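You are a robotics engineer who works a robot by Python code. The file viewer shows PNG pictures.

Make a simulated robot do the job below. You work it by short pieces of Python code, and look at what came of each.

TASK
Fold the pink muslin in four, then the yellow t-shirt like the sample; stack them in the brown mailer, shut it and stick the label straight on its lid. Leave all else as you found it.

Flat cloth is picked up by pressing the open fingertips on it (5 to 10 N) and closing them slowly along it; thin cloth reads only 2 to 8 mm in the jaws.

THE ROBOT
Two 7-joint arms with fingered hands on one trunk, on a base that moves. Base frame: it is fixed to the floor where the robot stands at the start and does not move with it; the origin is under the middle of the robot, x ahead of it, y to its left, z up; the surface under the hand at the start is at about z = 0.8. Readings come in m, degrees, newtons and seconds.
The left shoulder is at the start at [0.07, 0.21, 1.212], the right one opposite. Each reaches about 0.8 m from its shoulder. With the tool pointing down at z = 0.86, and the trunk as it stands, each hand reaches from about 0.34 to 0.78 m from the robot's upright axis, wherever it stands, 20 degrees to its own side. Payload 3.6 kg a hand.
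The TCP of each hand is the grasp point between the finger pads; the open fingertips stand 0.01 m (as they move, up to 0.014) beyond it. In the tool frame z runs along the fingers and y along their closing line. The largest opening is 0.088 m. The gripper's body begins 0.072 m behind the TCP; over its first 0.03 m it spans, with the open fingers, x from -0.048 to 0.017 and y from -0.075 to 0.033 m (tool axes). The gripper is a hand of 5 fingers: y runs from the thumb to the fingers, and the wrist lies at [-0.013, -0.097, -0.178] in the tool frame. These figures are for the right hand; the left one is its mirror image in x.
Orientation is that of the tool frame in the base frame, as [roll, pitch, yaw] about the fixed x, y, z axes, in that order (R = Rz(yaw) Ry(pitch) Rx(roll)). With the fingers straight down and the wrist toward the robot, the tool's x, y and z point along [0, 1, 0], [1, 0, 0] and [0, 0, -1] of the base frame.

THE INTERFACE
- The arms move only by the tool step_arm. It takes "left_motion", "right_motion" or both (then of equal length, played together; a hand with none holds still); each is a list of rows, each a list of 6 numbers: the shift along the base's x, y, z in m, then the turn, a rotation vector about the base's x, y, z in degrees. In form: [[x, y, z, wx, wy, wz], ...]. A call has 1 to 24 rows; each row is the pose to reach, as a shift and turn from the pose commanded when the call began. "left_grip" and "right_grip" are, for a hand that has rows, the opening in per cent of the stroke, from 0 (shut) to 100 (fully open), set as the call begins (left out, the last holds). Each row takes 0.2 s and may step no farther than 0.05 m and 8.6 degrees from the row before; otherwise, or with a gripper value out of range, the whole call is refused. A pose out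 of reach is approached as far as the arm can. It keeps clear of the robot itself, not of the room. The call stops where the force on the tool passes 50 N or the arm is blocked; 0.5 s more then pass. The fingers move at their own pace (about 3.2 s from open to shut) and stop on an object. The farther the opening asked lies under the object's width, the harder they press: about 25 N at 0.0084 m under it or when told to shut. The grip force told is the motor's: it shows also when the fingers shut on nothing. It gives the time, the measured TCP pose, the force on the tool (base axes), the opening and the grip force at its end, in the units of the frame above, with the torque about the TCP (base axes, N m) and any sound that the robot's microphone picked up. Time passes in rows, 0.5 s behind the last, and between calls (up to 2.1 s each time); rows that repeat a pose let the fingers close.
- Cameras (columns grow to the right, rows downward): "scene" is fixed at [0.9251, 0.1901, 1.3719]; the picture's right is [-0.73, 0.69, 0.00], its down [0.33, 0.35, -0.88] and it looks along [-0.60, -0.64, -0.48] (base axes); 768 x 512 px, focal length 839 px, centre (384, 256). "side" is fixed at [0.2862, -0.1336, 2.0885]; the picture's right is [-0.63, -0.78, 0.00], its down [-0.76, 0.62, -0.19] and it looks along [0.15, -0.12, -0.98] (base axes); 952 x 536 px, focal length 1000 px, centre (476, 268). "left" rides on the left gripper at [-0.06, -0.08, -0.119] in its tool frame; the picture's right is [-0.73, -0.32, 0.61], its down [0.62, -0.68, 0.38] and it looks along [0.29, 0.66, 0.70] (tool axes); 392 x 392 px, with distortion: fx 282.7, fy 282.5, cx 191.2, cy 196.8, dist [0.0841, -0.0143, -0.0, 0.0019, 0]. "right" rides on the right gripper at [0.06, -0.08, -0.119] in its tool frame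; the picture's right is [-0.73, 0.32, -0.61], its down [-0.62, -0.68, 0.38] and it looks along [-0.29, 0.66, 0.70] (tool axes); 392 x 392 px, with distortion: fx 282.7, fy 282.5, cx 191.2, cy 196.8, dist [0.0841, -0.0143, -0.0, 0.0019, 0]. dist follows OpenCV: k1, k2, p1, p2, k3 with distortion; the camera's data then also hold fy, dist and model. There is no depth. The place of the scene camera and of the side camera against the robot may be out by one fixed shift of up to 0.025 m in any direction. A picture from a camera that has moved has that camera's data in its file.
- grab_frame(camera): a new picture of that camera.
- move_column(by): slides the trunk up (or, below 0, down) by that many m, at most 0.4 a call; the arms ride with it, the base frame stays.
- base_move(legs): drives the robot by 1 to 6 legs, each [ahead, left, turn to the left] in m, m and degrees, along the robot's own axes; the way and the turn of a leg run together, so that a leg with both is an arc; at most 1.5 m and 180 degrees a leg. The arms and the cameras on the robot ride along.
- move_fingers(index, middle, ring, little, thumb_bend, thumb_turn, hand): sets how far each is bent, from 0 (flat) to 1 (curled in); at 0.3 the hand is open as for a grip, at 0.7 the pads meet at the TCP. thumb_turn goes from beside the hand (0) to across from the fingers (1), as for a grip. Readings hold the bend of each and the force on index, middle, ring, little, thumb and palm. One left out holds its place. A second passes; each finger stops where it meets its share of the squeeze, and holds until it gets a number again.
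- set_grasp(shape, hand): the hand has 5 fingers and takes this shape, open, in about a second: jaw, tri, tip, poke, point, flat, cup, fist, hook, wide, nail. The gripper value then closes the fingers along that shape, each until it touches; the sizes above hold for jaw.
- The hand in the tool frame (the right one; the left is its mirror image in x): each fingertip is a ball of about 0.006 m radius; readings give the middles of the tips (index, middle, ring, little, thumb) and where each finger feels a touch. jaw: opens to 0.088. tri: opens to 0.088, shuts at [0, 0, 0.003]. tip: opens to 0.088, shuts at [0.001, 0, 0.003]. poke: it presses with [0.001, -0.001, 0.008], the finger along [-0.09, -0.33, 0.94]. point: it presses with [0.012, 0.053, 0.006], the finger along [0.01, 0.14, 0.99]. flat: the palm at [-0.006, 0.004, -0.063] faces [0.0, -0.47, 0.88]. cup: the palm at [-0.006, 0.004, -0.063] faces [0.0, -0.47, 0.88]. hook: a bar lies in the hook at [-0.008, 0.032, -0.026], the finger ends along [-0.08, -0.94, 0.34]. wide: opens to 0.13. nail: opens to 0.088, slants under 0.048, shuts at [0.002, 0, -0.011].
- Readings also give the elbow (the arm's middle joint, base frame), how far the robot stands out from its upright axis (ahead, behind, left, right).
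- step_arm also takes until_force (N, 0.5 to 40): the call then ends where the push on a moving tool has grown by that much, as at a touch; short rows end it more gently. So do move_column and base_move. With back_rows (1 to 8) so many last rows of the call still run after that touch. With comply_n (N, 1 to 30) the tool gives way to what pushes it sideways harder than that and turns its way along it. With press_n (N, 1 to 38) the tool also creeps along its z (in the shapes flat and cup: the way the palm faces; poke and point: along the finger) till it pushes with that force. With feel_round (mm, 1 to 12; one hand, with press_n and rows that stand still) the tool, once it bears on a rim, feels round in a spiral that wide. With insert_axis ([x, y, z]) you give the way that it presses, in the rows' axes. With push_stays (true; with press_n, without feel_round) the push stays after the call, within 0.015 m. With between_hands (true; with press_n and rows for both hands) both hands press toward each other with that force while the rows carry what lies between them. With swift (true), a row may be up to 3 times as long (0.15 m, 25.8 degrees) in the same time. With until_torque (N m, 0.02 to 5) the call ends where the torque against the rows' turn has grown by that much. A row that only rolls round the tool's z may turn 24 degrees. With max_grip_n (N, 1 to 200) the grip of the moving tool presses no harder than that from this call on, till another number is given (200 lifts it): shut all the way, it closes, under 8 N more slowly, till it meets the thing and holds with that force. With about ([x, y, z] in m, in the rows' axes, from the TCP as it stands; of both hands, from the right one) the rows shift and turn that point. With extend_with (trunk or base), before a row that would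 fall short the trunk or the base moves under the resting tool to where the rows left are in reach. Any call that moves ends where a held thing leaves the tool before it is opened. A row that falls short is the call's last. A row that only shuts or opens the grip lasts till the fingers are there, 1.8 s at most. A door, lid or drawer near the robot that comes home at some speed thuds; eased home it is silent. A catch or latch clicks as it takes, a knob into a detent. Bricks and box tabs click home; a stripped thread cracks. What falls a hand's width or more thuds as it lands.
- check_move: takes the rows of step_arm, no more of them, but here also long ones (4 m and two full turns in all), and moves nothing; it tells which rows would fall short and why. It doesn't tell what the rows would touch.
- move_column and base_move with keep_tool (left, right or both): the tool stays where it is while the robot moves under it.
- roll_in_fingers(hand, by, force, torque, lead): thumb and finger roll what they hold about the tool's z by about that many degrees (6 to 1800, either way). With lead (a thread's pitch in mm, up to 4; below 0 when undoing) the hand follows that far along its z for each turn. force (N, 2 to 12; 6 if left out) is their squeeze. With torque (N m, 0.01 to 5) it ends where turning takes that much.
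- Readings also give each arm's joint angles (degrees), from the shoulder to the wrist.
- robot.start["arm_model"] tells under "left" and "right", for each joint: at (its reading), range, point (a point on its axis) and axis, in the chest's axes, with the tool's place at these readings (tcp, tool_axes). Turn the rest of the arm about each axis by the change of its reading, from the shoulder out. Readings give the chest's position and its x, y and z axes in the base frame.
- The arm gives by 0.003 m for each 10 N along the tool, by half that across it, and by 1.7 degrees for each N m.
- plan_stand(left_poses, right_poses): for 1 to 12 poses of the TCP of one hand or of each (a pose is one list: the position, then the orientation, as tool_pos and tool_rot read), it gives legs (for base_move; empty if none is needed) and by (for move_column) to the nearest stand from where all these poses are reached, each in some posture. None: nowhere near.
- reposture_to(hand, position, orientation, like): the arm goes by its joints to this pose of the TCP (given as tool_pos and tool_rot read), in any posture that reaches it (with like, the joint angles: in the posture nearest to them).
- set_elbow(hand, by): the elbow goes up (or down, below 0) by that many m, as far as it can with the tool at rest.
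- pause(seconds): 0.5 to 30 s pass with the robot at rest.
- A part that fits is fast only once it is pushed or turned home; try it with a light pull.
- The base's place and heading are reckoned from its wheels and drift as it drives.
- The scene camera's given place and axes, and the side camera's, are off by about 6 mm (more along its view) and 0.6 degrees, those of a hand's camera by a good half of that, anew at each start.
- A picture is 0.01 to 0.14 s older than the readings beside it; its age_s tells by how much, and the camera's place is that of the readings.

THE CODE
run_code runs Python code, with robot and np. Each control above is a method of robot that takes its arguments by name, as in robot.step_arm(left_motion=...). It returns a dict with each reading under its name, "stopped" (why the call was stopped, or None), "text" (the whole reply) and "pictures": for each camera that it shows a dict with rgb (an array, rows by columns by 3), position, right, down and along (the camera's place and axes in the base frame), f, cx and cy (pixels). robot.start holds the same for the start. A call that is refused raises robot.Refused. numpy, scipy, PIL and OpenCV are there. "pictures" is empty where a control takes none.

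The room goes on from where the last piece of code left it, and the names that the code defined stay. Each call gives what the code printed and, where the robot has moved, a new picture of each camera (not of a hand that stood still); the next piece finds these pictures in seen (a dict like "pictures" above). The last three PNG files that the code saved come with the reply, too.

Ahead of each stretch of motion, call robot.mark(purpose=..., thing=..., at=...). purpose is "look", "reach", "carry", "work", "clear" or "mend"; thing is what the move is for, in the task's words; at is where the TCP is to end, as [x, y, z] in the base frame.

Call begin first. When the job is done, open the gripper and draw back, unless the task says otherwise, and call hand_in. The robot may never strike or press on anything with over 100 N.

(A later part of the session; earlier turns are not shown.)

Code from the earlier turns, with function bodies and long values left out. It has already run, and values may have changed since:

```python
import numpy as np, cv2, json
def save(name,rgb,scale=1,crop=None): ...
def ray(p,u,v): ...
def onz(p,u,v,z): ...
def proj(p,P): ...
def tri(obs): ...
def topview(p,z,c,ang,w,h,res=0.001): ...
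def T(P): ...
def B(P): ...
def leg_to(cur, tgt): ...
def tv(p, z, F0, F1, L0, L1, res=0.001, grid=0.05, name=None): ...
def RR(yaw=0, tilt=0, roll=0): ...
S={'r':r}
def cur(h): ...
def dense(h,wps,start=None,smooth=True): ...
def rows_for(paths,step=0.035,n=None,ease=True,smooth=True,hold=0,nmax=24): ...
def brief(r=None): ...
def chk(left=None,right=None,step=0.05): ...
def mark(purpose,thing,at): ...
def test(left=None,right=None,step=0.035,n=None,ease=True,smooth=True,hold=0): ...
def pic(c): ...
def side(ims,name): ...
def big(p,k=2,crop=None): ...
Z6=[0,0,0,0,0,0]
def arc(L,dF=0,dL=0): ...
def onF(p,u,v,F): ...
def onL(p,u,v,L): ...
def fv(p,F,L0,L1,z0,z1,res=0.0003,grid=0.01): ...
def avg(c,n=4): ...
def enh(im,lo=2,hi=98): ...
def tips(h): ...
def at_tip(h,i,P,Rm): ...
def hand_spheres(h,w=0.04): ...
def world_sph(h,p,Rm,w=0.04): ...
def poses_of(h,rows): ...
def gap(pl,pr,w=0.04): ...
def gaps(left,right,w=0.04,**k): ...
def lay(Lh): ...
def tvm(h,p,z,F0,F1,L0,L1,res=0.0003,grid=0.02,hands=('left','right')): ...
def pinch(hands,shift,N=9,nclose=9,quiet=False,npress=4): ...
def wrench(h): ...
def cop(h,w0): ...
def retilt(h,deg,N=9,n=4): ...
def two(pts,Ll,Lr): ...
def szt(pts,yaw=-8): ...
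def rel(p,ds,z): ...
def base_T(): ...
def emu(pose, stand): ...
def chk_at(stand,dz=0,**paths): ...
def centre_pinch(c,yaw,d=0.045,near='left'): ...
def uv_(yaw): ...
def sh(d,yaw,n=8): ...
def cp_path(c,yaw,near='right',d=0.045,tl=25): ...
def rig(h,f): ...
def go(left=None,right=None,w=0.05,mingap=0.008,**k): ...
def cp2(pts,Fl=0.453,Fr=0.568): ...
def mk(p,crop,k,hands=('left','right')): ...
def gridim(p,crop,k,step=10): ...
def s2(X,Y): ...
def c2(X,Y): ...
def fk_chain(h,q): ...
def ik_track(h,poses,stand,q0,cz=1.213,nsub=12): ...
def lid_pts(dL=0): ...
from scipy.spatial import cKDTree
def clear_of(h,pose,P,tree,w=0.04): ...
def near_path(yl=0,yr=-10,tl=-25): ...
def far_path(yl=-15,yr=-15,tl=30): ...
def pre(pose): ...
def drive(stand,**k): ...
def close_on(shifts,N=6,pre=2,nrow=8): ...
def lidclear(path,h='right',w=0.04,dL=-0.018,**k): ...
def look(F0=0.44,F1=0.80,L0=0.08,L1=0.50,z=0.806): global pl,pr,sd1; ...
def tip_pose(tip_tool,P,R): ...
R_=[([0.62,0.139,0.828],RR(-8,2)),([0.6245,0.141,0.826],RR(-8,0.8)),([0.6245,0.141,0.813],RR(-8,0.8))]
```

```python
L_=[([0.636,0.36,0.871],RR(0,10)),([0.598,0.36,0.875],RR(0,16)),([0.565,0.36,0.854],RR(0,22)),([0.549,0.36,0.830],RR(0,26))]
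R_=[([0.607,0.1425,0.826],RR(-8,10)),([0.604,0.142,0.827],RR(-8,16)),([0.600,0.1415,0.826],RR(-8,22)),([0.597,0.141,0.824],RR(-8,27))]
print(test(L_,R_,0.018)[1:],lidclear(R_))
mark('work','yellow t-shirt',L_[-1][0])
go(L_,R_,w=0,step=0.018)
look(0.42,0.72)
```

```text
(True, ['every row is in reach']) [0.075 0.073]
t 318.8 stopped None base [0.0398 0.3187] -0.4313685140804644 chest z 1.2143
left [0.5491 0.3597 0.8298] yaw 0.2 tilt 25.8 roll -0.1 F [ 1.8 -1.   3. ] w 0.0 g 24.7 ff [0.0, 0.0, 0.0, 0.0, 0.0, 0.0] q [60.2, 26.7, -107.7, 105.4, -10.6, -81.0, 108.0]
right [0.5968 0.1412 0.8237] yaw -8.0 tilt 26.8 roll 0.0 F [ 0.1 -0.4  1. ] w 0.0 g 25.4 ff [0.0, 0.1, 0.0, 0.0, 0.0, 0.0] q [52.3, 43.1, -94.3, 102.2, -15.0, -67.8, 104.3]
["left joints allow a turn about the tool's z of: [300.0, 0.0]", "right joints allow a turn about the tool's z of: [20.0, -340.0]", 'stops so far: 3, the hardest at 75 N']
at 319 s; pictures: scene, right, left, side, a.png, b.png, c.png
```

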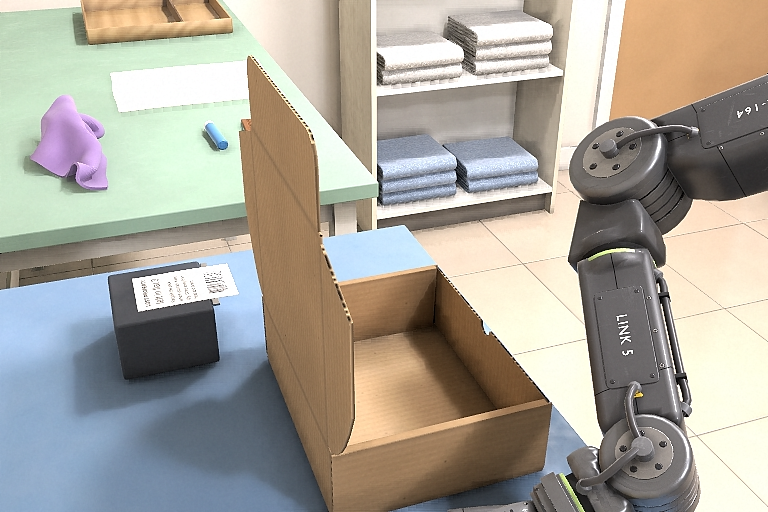

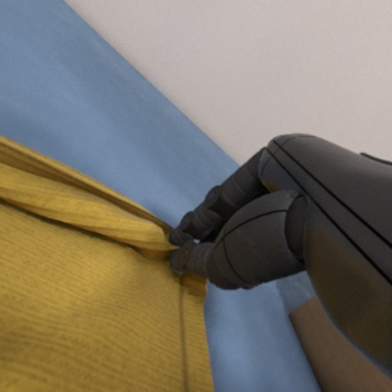

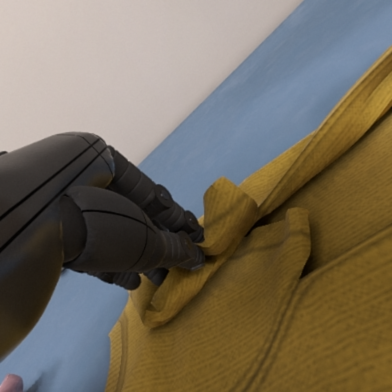

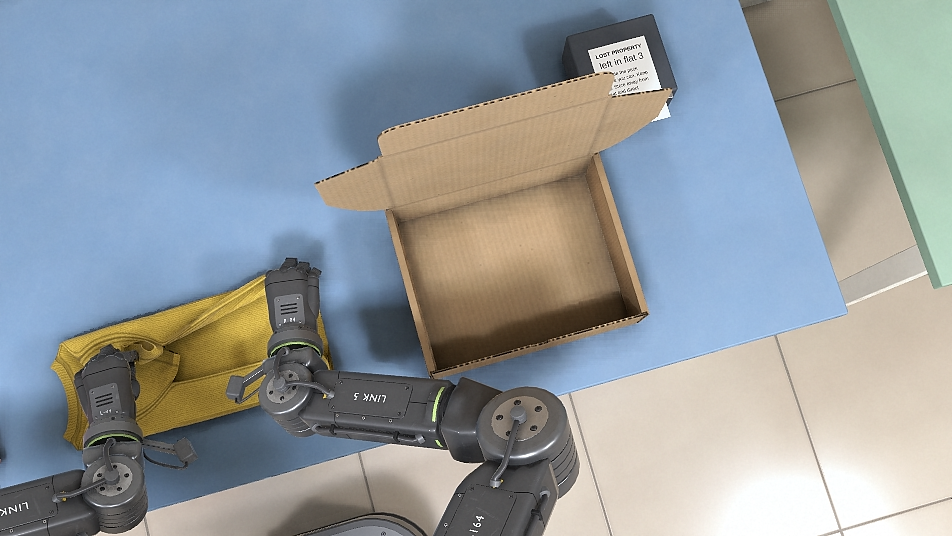

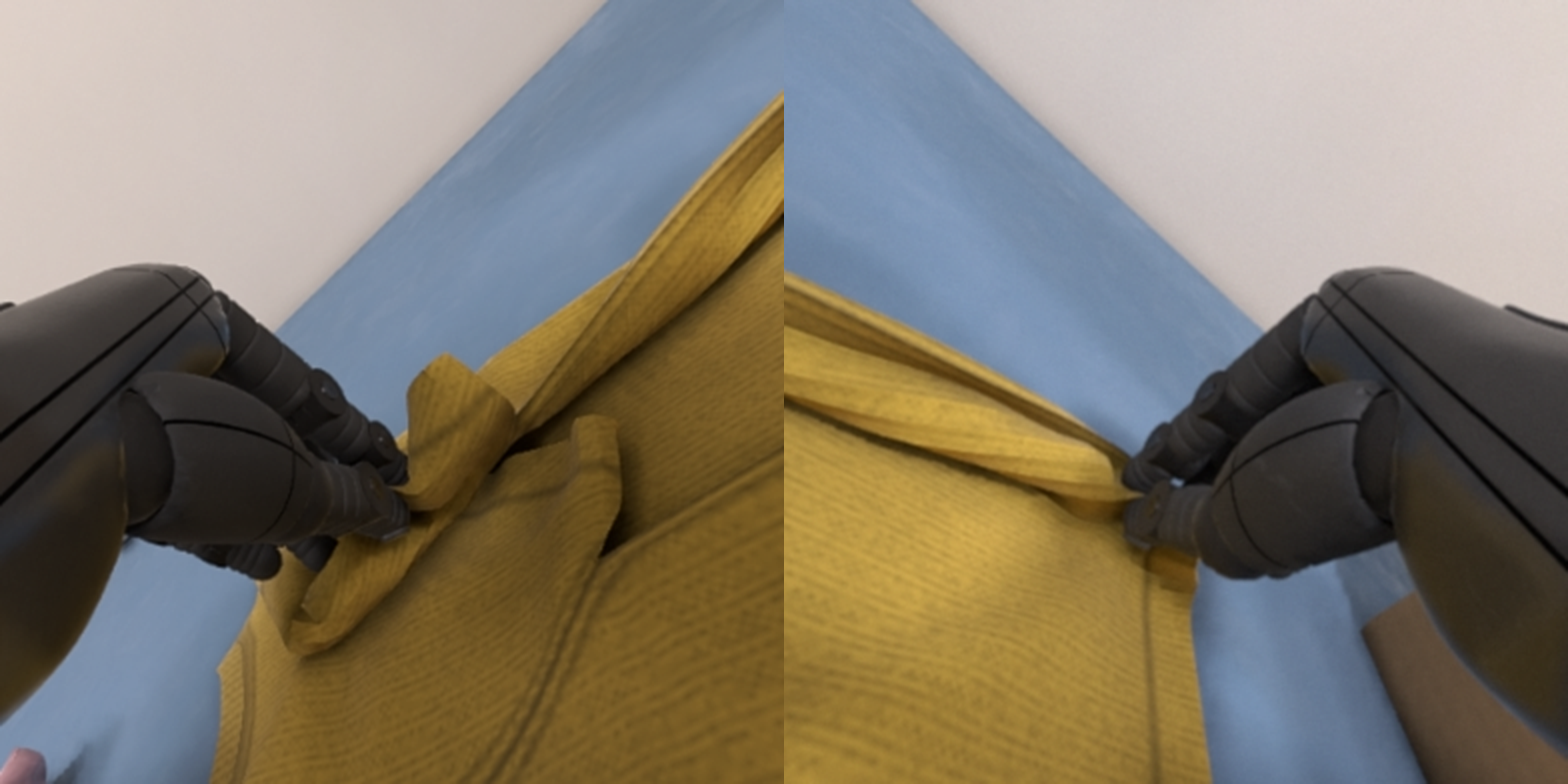

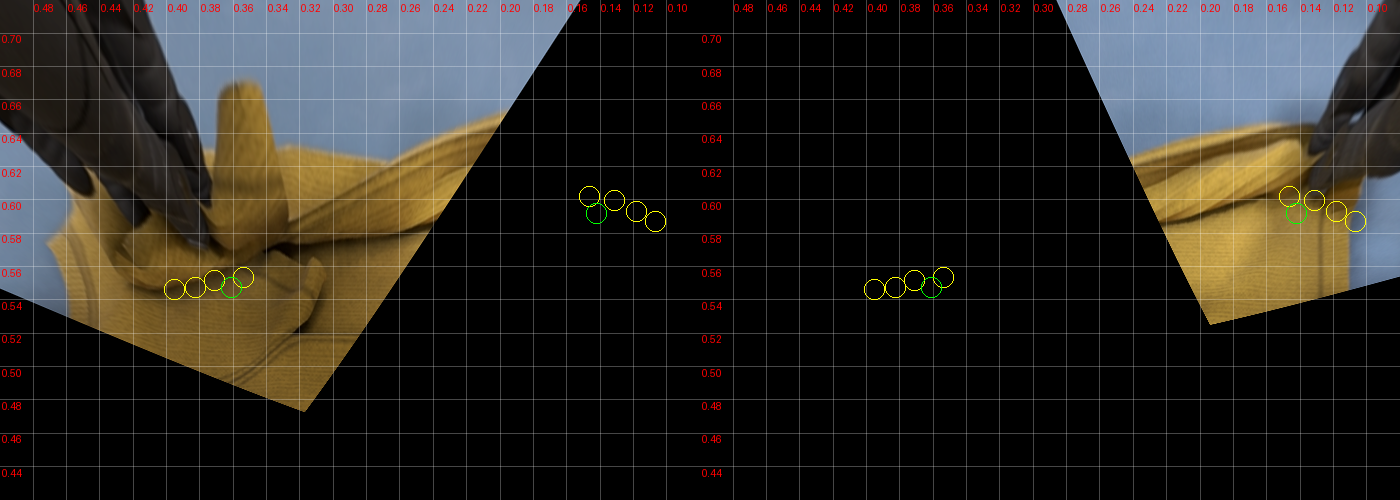

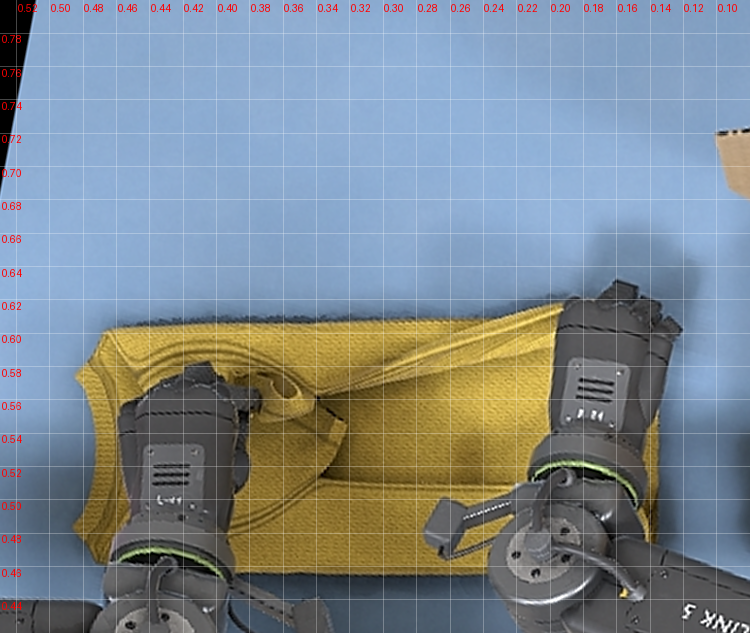

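```python
L_=[([0.543,0.36,0.830],RR(0,21)),([0.528,0.36,0.832],RR(0,12)),([0.54,0.36,0.862],RR(0,2))]
R_=[([0.590,0.141,0.824],RR(-8,22)),([0.562,0.141,0.824],RR(-8,12)),([0.562,0.141,0.85],RR(-8,2))]
rows,ok,t=test(L_,R_,n=7); print(ok,t,lidclear(R_))
for k in rows: rows[k]=[Z6]+rows[k]
mark('clear','yellow t-shirt',L_[-1][0])
if ok:
    S['r']=robot.step_arm(**rows,left_grip=28,right_grip=25); brief()
look(0.42,0.72)
```

```text
True ['every row is in reach'] [0.081 0.078]
t 321.6 stopped None base [0.0398 0.3187] -0.4313685140804644 chest z 1.2135
left [0.5397 0.3602 0.8625] yaw -0.0 tilt 2.2 roll -0.3 F [ 0.4 -0.6  0.3] w 0.0259 g 0.1 ff [0.0, 0.1, 0.0, 0.0, 0.0, 0.1] q [68.9, 29.3, -98.9, 108.6, 25.6, -76.7, 92.7]
right [0.5615 0.1409 0.8502] yaw -7.9 tilt 2.1 roll -0.2 F [-0.9 -1.   0.2] w 0.0227 g 0.1 ff [0.1, 0.1, 0.1, 0.0, 0.0, 0.1] q [62.3, 47.5, -91.2, 109.6, 24.0, -69.0, 85.6]
["left joints allow a turn about the tool's z of: [60.0, -110.0]", "right joints allow a turn about the tool's z of: [120.0, -50.0]", 'stops so far: 3, the hardest at 75 N']
at 322 s; pictures: scene, right, left, side, a.png, b.png, c.png
```

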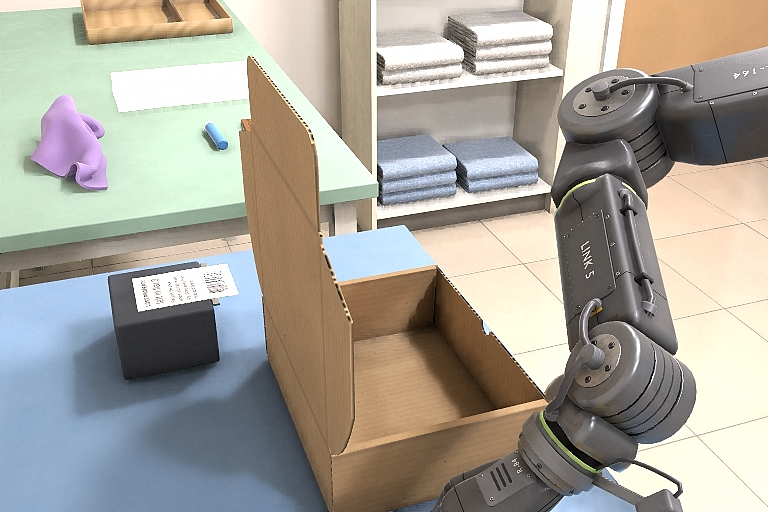

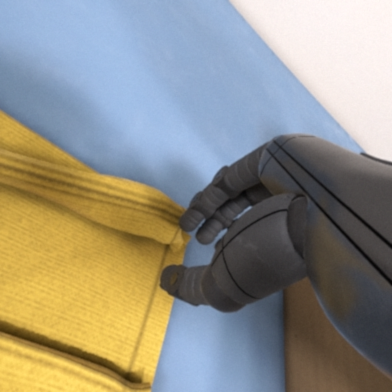

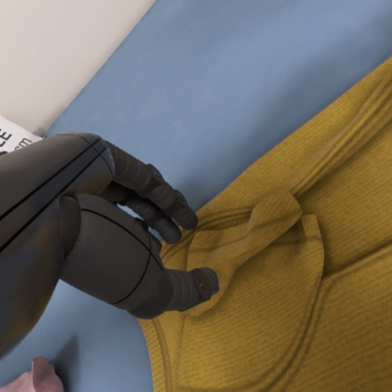

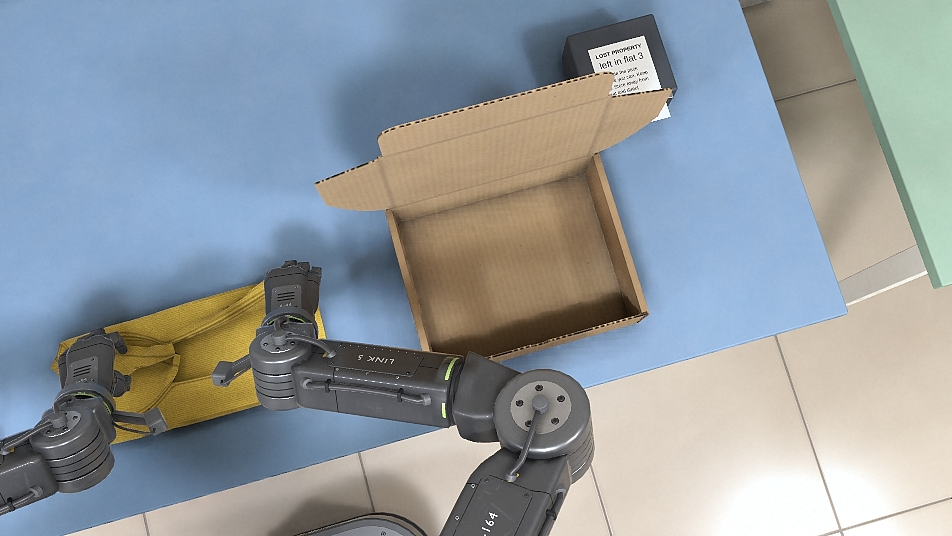

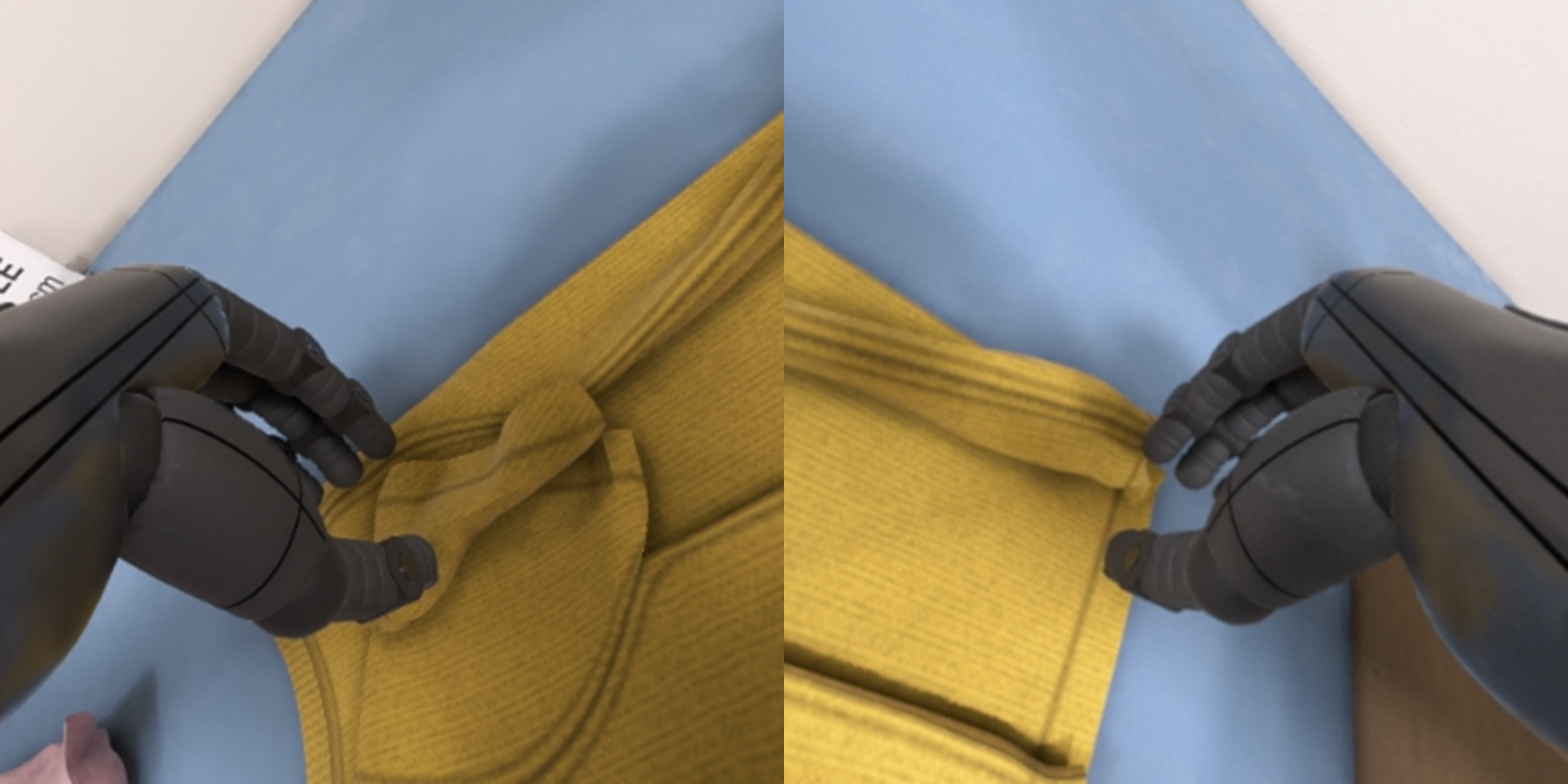

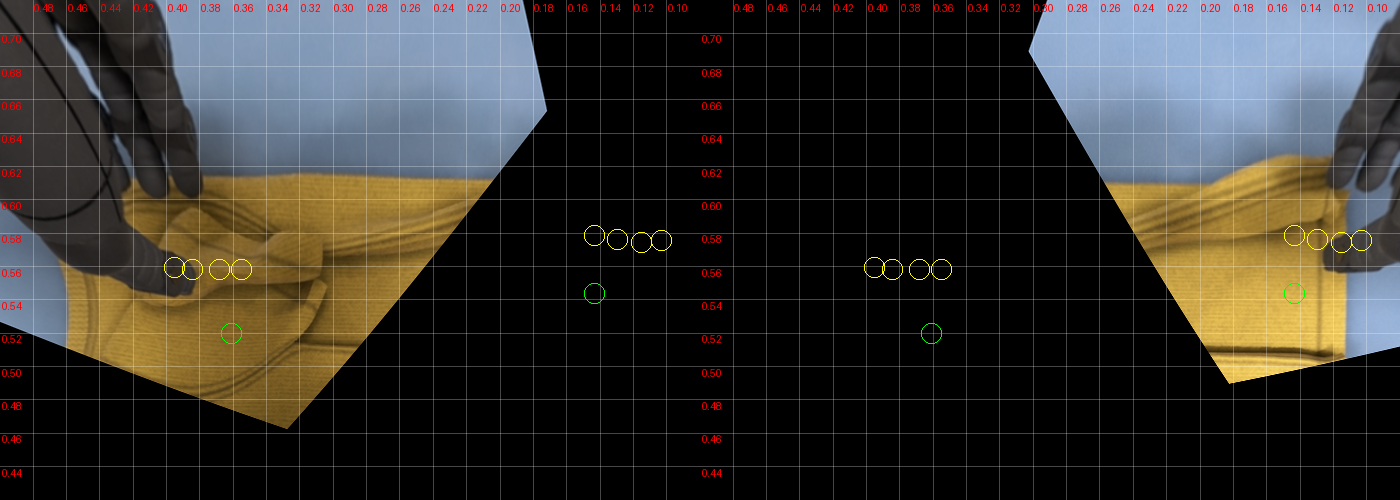

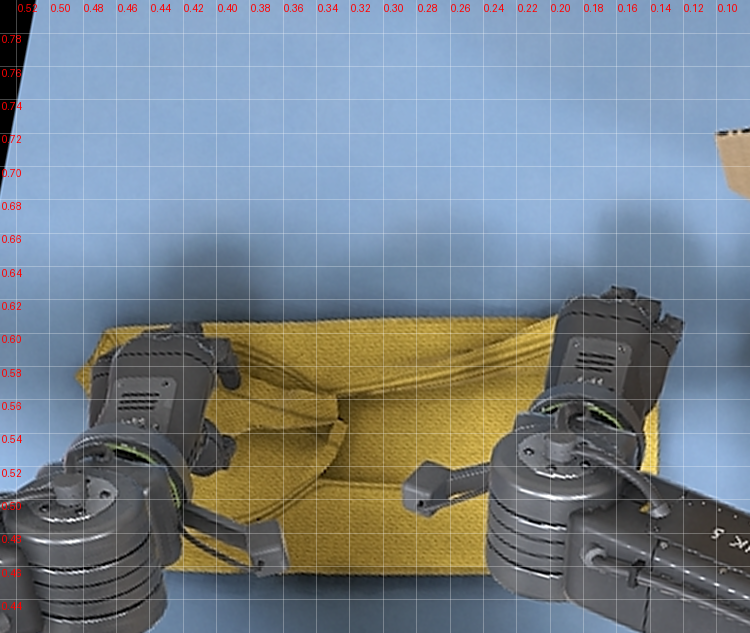

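```python
fL=[0.009,0.0305,0.0035]; fR=[-0.009,0.0305,0.0035]
L_=[tip_pose([0.009,0.025,0.0035],[0.585,0.375,0.855],RR(0,-10)),tip_pose(fL,[0.604,0.378,0.84],RR(0,-21)),tip_pose(fL,[0.604,0.378,0.8235],RR(0,-22))]
R_=[tip_pose([-0.009,0.025,0.0035],[0.612,0.135,0.848],RR(-8,-10)),tip_pose(fR,[0.636,0.138,0.836],RR(-8,-21)),tip_pose(fR,[0.636,0.138,0.8195],RR(-8,-22))]
print(test(L_,R_,n=8)[1:],lidclear(R_,w=0.05))
mark('work','yellow t-shirt',L_[-1][0])
if min(lidclear(R_,w=0.05))>0.015:
    go(L_,R_,w=0.05,n=8,left_grip=55,right_grip=55)
    print(tips('left')[:3],tips('right')[:3]); pl0=pic('left'); pr0=pic('right')
    L_=[tip_pose(fL,[0.54,0.378,0.823],RR(0,-22)),tip_pose(fL,[0.468,0.374,0.823],RR(0,-20))]
    R_=[tip_pose(fR,[0.59,0.138,0.8185],RR(-8,-22)),tip_pose(fR,[0.548,0.138,0.816],RR(-8,-20))]
    go(L_,R_,w=0.05,step=0.016)
look(0.42,0.72); side([big(pl0,2),big(pr0,2)],'b.png')
```

```text
(True, ['every row is in reach']) [0.039 0.05 ]
t 323.7 stopped None base [0.0398 0.3187] -0.4313685140804644 chest z 1.2134
left [0.5771 0.3687 0.8377] yaw -0.0 tilt -22.1 roll 0.2 F [-0.5 -0.6 -0.1] w 0.0467 g 0.0 ff [0.0, 0.0, 0.0, 0.0, 0.0, 0.0] q [73.3, 21.8, -97.3, 81.0, 61.8, -68.2, 66.8]
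right [0.6112 0.1505 0.8341] yaw -7.9 tilt -22.0 roll -0.1 F [-1.5 -1.5 -0.1] w 0.048 g 0.0 ff [0.1, 0.1, 0.0, 0.1, 0.0, 0.0] q [67.8, 33.3, -87.1, 77.0, 60.7, -68.1, 56.8]
["left joints allow a turn about the tool's z of: [90.0, -60.0]", "right joints allow a turn about the tool's z of: [60.0, -80.0]", 'stops so far: 3, the hardest at 75 N']
[[0.6036 0.3635 0.8225]
 [0.6033 0.3778 0.8239]
 [0.6056 0.3921 0.8259]] [[0.6387 0.1512 0.82  ]
 [0.6366 0.1371 0.8208]
 [0.6373 0.1239 0.8225]]
t 326.2 stopped None base [0.0398 0.3187] -0.4313685140804644 chest z 1.2141
left [0.441  0.3653 0.8368] yaw 0.1 tilt -20.0 roll -0.3 F [-0.2 -1.2  0. ] w 0.0467 g 0.1 ff [0.1, 0.0, 0.1, 0.0, 0.1, 0.1] q [79.8, 28.1, -113.3, 114.1, 50.8, -70.1, 98.6]
right [0.5221 0.1503 0.8298] yaw -8.0 tilt -20.2 roll 0.2 F [-1.1 -1.2  0. ] w 0.048 g 0.1 ff [0.0, 0.1, 0.0, 0.1, 0.0, 0.0] q [64.6, 44.8, -90.6, 102.5, 51.2, -70.4, 73.3]
["left joints allow a turn about the tool's z of: [50.0, -90.0]", "right joints allow a turn about the tool's z of: [80.0, -110.0]", 'stops so far: 3, the hardest at 75 N']
at 326 s; pictures: scene, right, left, side, a.png, c.png, b.png
```

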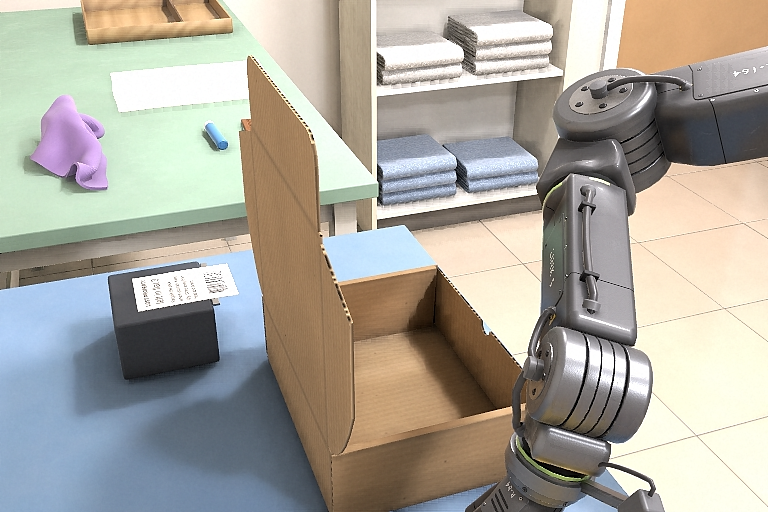

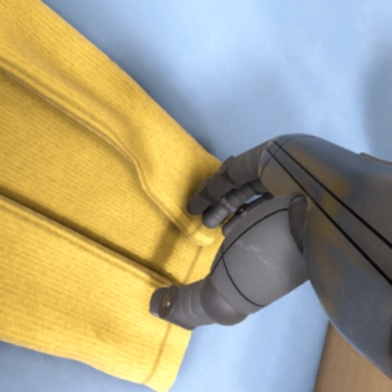

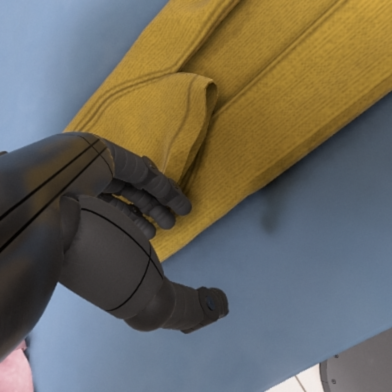

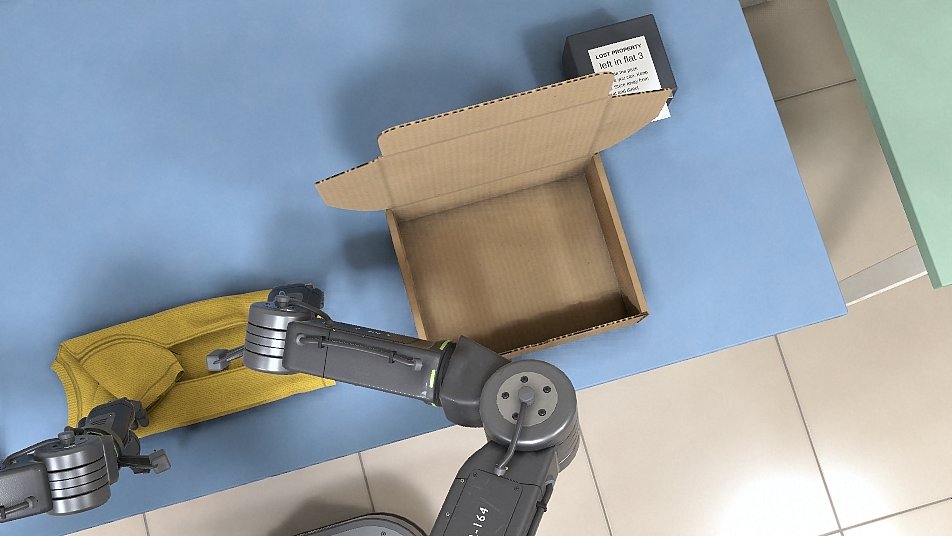

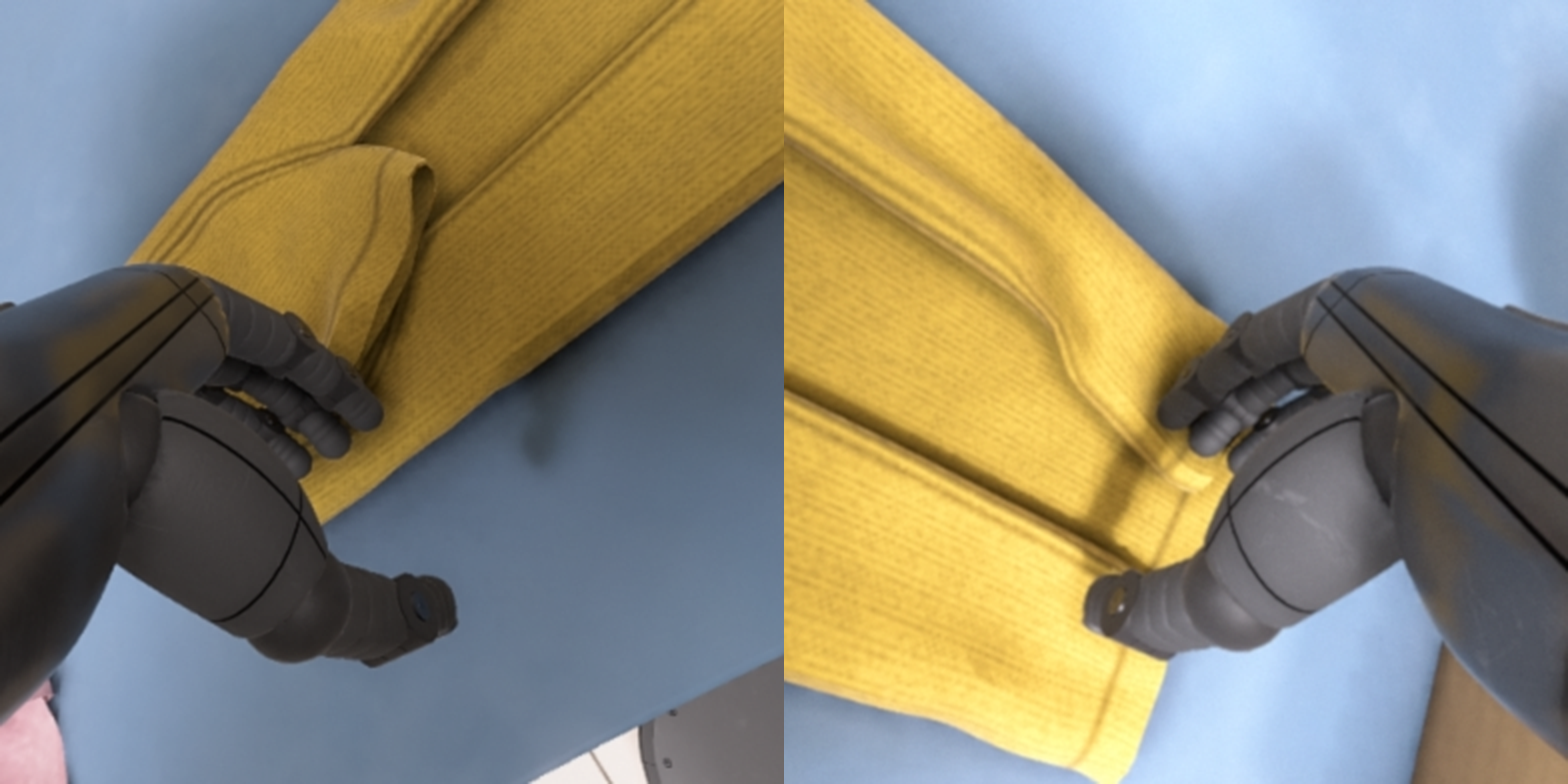

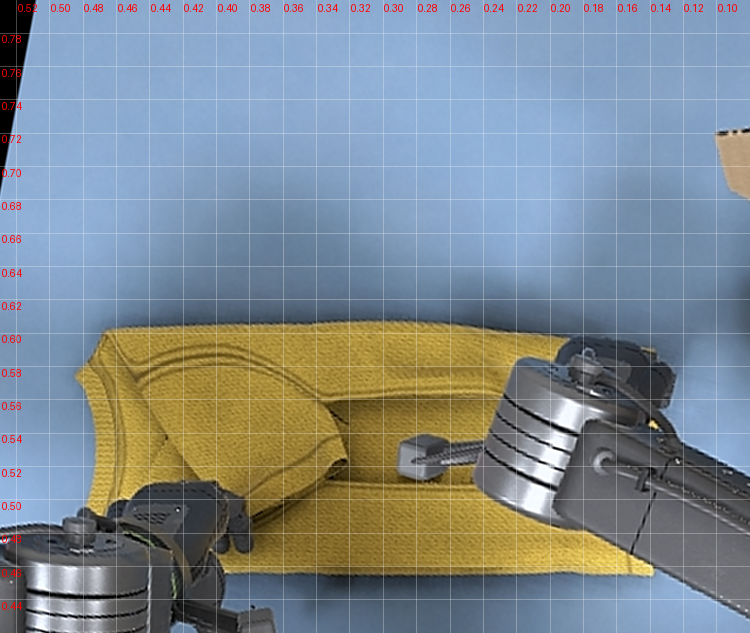

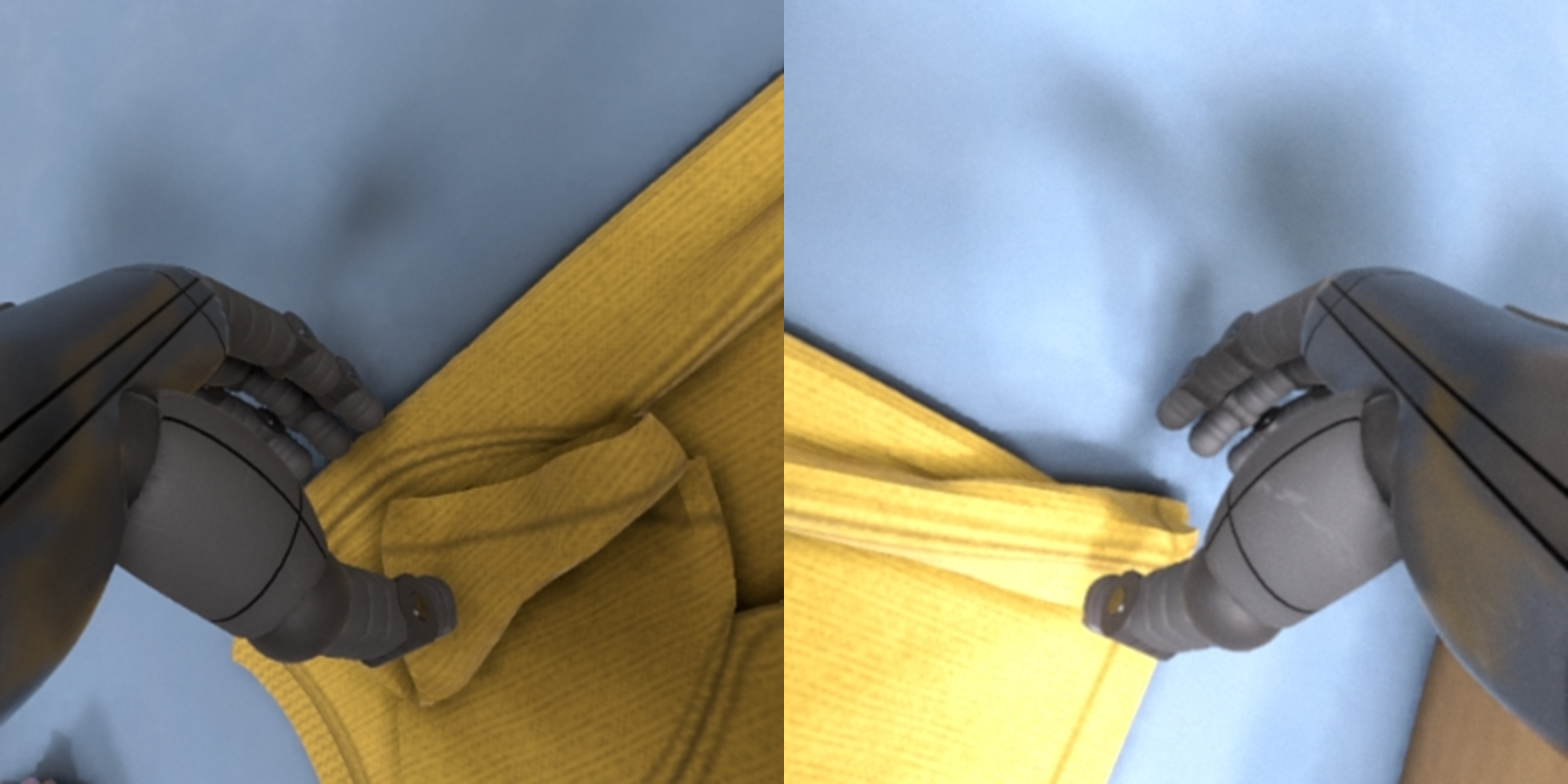

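```python
def half_path(Fn=0.471,Ff=0.573,yl=-90,yr=90,tl=22,L0=0.15,L1=0.40):
    pts=[(L0,0.86,0),(L0,0.812,0),(L0+0.06,0.90,0),(0.295,0.925,0.4),(0.37,0.885,0.8),(L1,0.84,1),(L1+0.05,0.84,0.5)]
    return dict(left=[([0.53,0.28,0.88],RR(yl/2,0))]+[([Ff,L,z],RR(yl,tl*k)) for L,z,k in pts],right=[([0.49,0.15,0.87],RR(yr/2,0))]+[([Fn,L,z],RR(yr,-tl*k)) for L,z,k in pts])
tr=cKDTree(lid_pts(-0.018))
for st in (base_T(),(0.04,0.28,0),(0.07,0.28,0),(0.04,0.24,0)):
    for yl,yr in ((-90,90),(-80,80)):
        P=half_path(yl=yl,yr=yr)
        o=ik_track('right',P['right'],st,S['r']['right_joint angles']); ol=ik_track('left',P['left'],st,S['r']['left_joint angles'])
        print(np.round(st,3),yl,chk_at(st,**P),'elb',[int(x[0][3]) for x in ol],[int(x[0][3]) for x in o],np.min([clear_of('right',p,x[1],tr) for p,x in zip(P['right'],o)],0),np.min([clear_of('left',p,x[1],tr) for p,x in zip(P['left'],ol)],0),min(gap(a,b_,0.045)[0] for a,b_ in zip(P['left'],P['right'])))
```

```text
[ 0.04   0.319 -0.431] -90 ['every row is in reach'] elb [101, 44, 30, 64, 78, 76, 67, 71] [117, 103, 97, 108, 107, 93, 82, 79] [0.056 0.066] [0.081 0.148] 0.037
[ 0.04   0.319 -0.431] -80 ['every row is in reach'] elb [102, 52, 42, 70, 85, 84, 76, 78] [118, 107, 101, 112, 110, 95, 83, 82] [0.055 0.066] [0.085 0.154] 0.026
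[0.04 0.28 0.  ] -90 ['every row is in reach'] elb [104, 53, 44, 69, 80, 75, 65, 68] [118, 105, 99, 108, 104, 88, 75, 71] [0.056 0.066] [0.081 0.148] 0.037
[0.04 0.28 0.  ] -80 ['every row is in reach'] elb [105, 60, 52, 75, 87, 83, 74, 76] [119, 109, 103, 112, 107, 90, 76, 74] [0.055 0.066] [0.085 0.154] 0.026
[0.07 0.28 0.  ] -90 ['every row is in reach'] elb [111, 65, 57, 79, 89, 85, 75, 78] [124, 112, 105, 115, 111, 95, 82, 79] [0.056 0.066] [0.081 0.148] 0.037
[0.07 0.28 0.  ] -80 ['every row is in reach'] elb [112, 71, 63, 84, 95, 92, 83, 85] [125, 115, 109, 119, 114, 96, 83, 81] [0.055 0.066] [0.085 0.154] 0.026
[0.04 0.24 0.  ] -90 ['every row is in reach'] elb [107, 61, 53, 74, 82, 74, 62, 65] [117, 105, 99, 107, 100, 80, 65, 61] [0.056 0.066] [0.081 0.148] 0.037
[0.04 0.24 0.  ] -80 ['every row is in reach'] elb [108, 68, 60, 80, 88, 82, 72, 73] [118, 109, 103, 111, 102, 82, 67, 64] [0.055 0.066] [0.085 0.154] 0.026
at 326 s; pictures: scene, side
```

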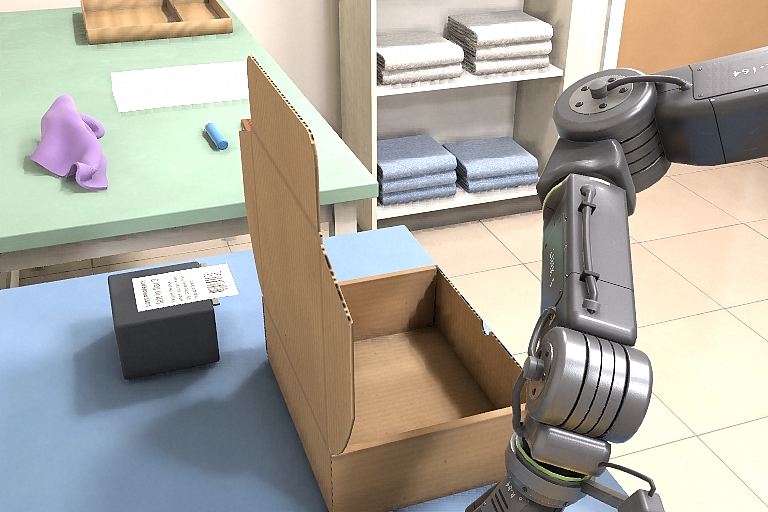

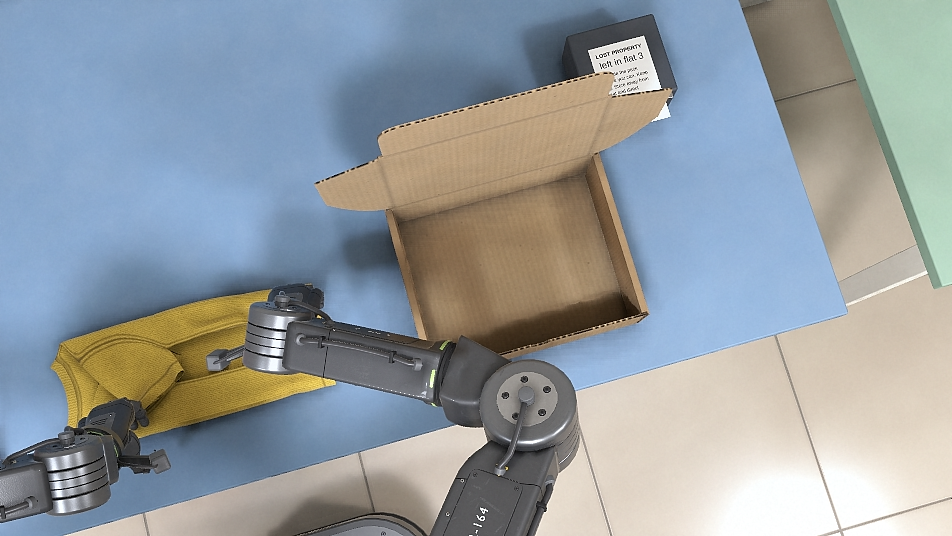

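```python
print(cur('left')); print(cur('right'))
look(0.38,0.70,0.05,0.55,0.805)
```

```text
(array([0.441 , 0.3653, 0.8368]), array([[-0.0012,  0.9397, -0.342 ],
       [ 1.    , -0.0007, -0.0053],
       [-0.0052, -0.342 , -0.9397]]))
(array([0.5221, 0.1503, 0.8298]), array([[ 0.1397,  0.9295, -0.3415],
       [ 0.9902, -0.1299,  0.0515],
       [ 0.0035, -0.3453, -0.9385]]))
at 326 s; pictures: a.png, b.png, c.png
```

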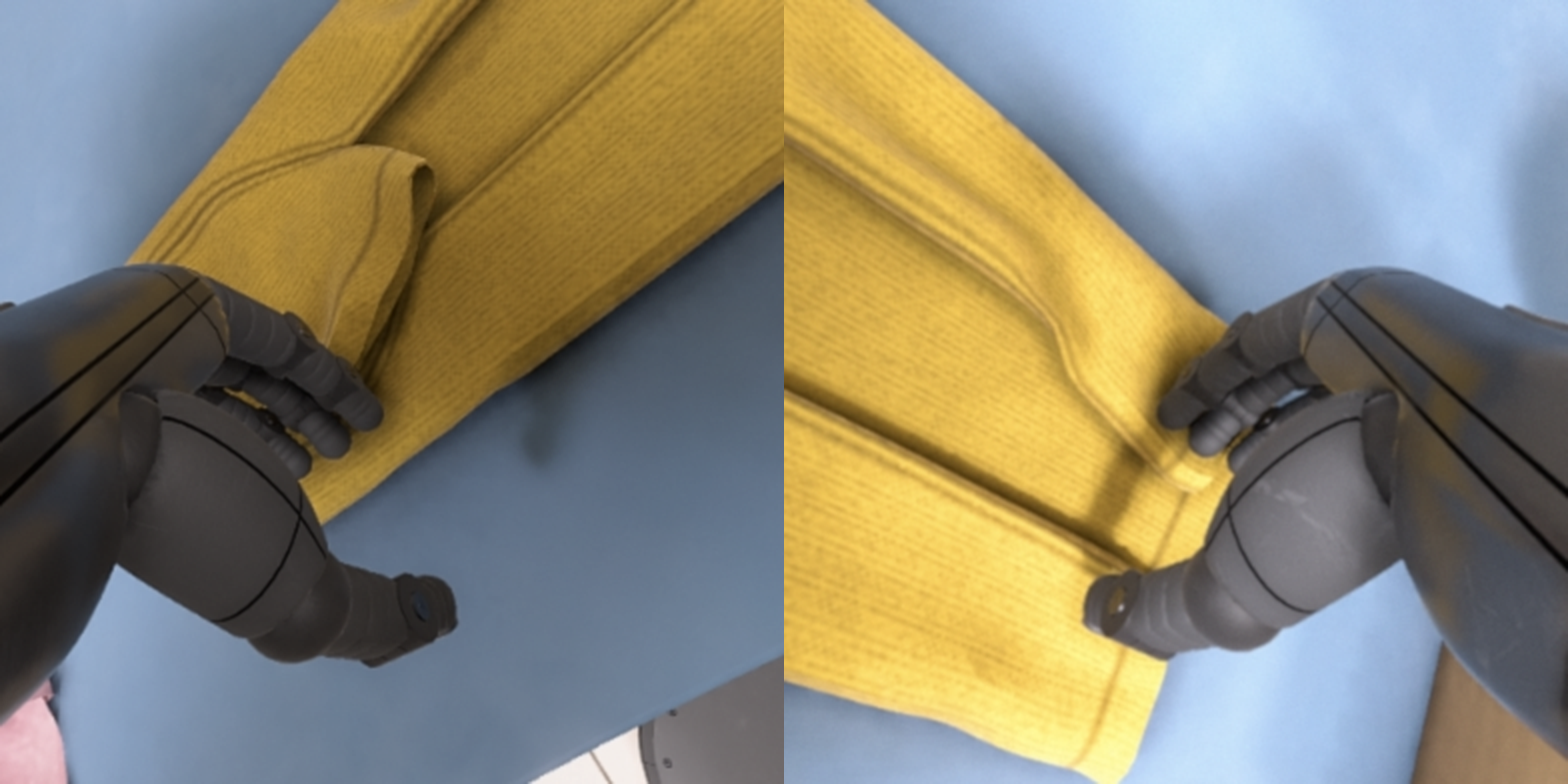

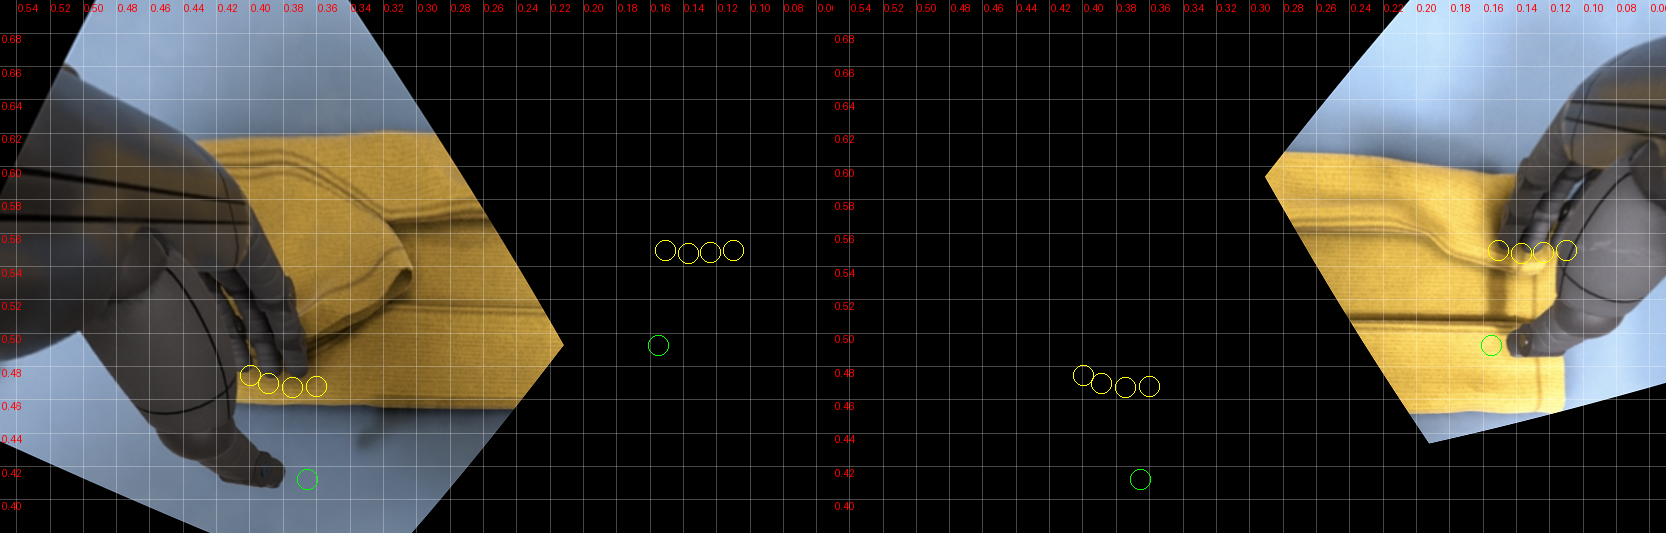

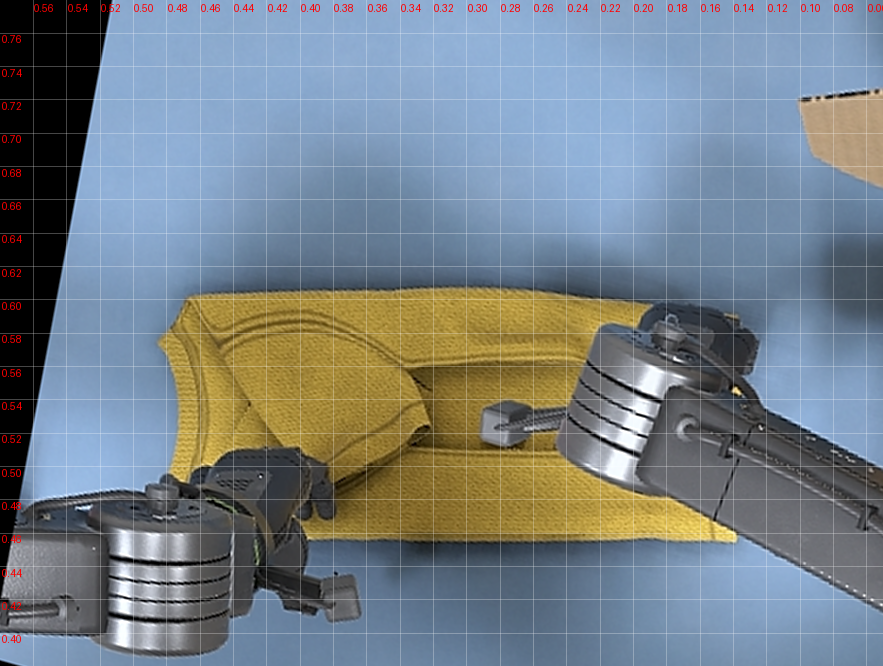

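```python
Fn,Ff=0.471,0.567
Lp=[([0.445,0.36,0.865],RR(-8,-12)),([0.53,0.28,0.885],RR(-50,0)),([Ff,0.175,0.865],RR(-88,0.6)),([Ff,0.151,0.835],RR(-90,0.6))]
Rp=[([0.518,0.150,0.860],RR(0,-14)),([0.485,0.14,0.875],RR(48,0)),([Fn,0.148,0.860],RR(88,0.6)),([Fn,0.151,0.835],RR(90,0.6))]
print(np.round(gaps(Lp,Rp,w=0.04),3))
r=test(Lp,Rp,0.035,None); print(r[1],r[2][:600], len(r[0]['left_motion']))
print(lidclear(Rp),lidclear(Lp,'left'))
```

```text
[0.078 0.079 0.079 0.08  0.082 0.085 0.089 0.096 0.106 0.1   0.089 0.08
 0.072 0.063 0.049 0.037 0.031 0.033 0.03  0.028 0.029 0.031]
True ['every row is in reach'] 22
[0.07  0.086] [0.096 0.153]
at 326 s; pictures: scene, side
```

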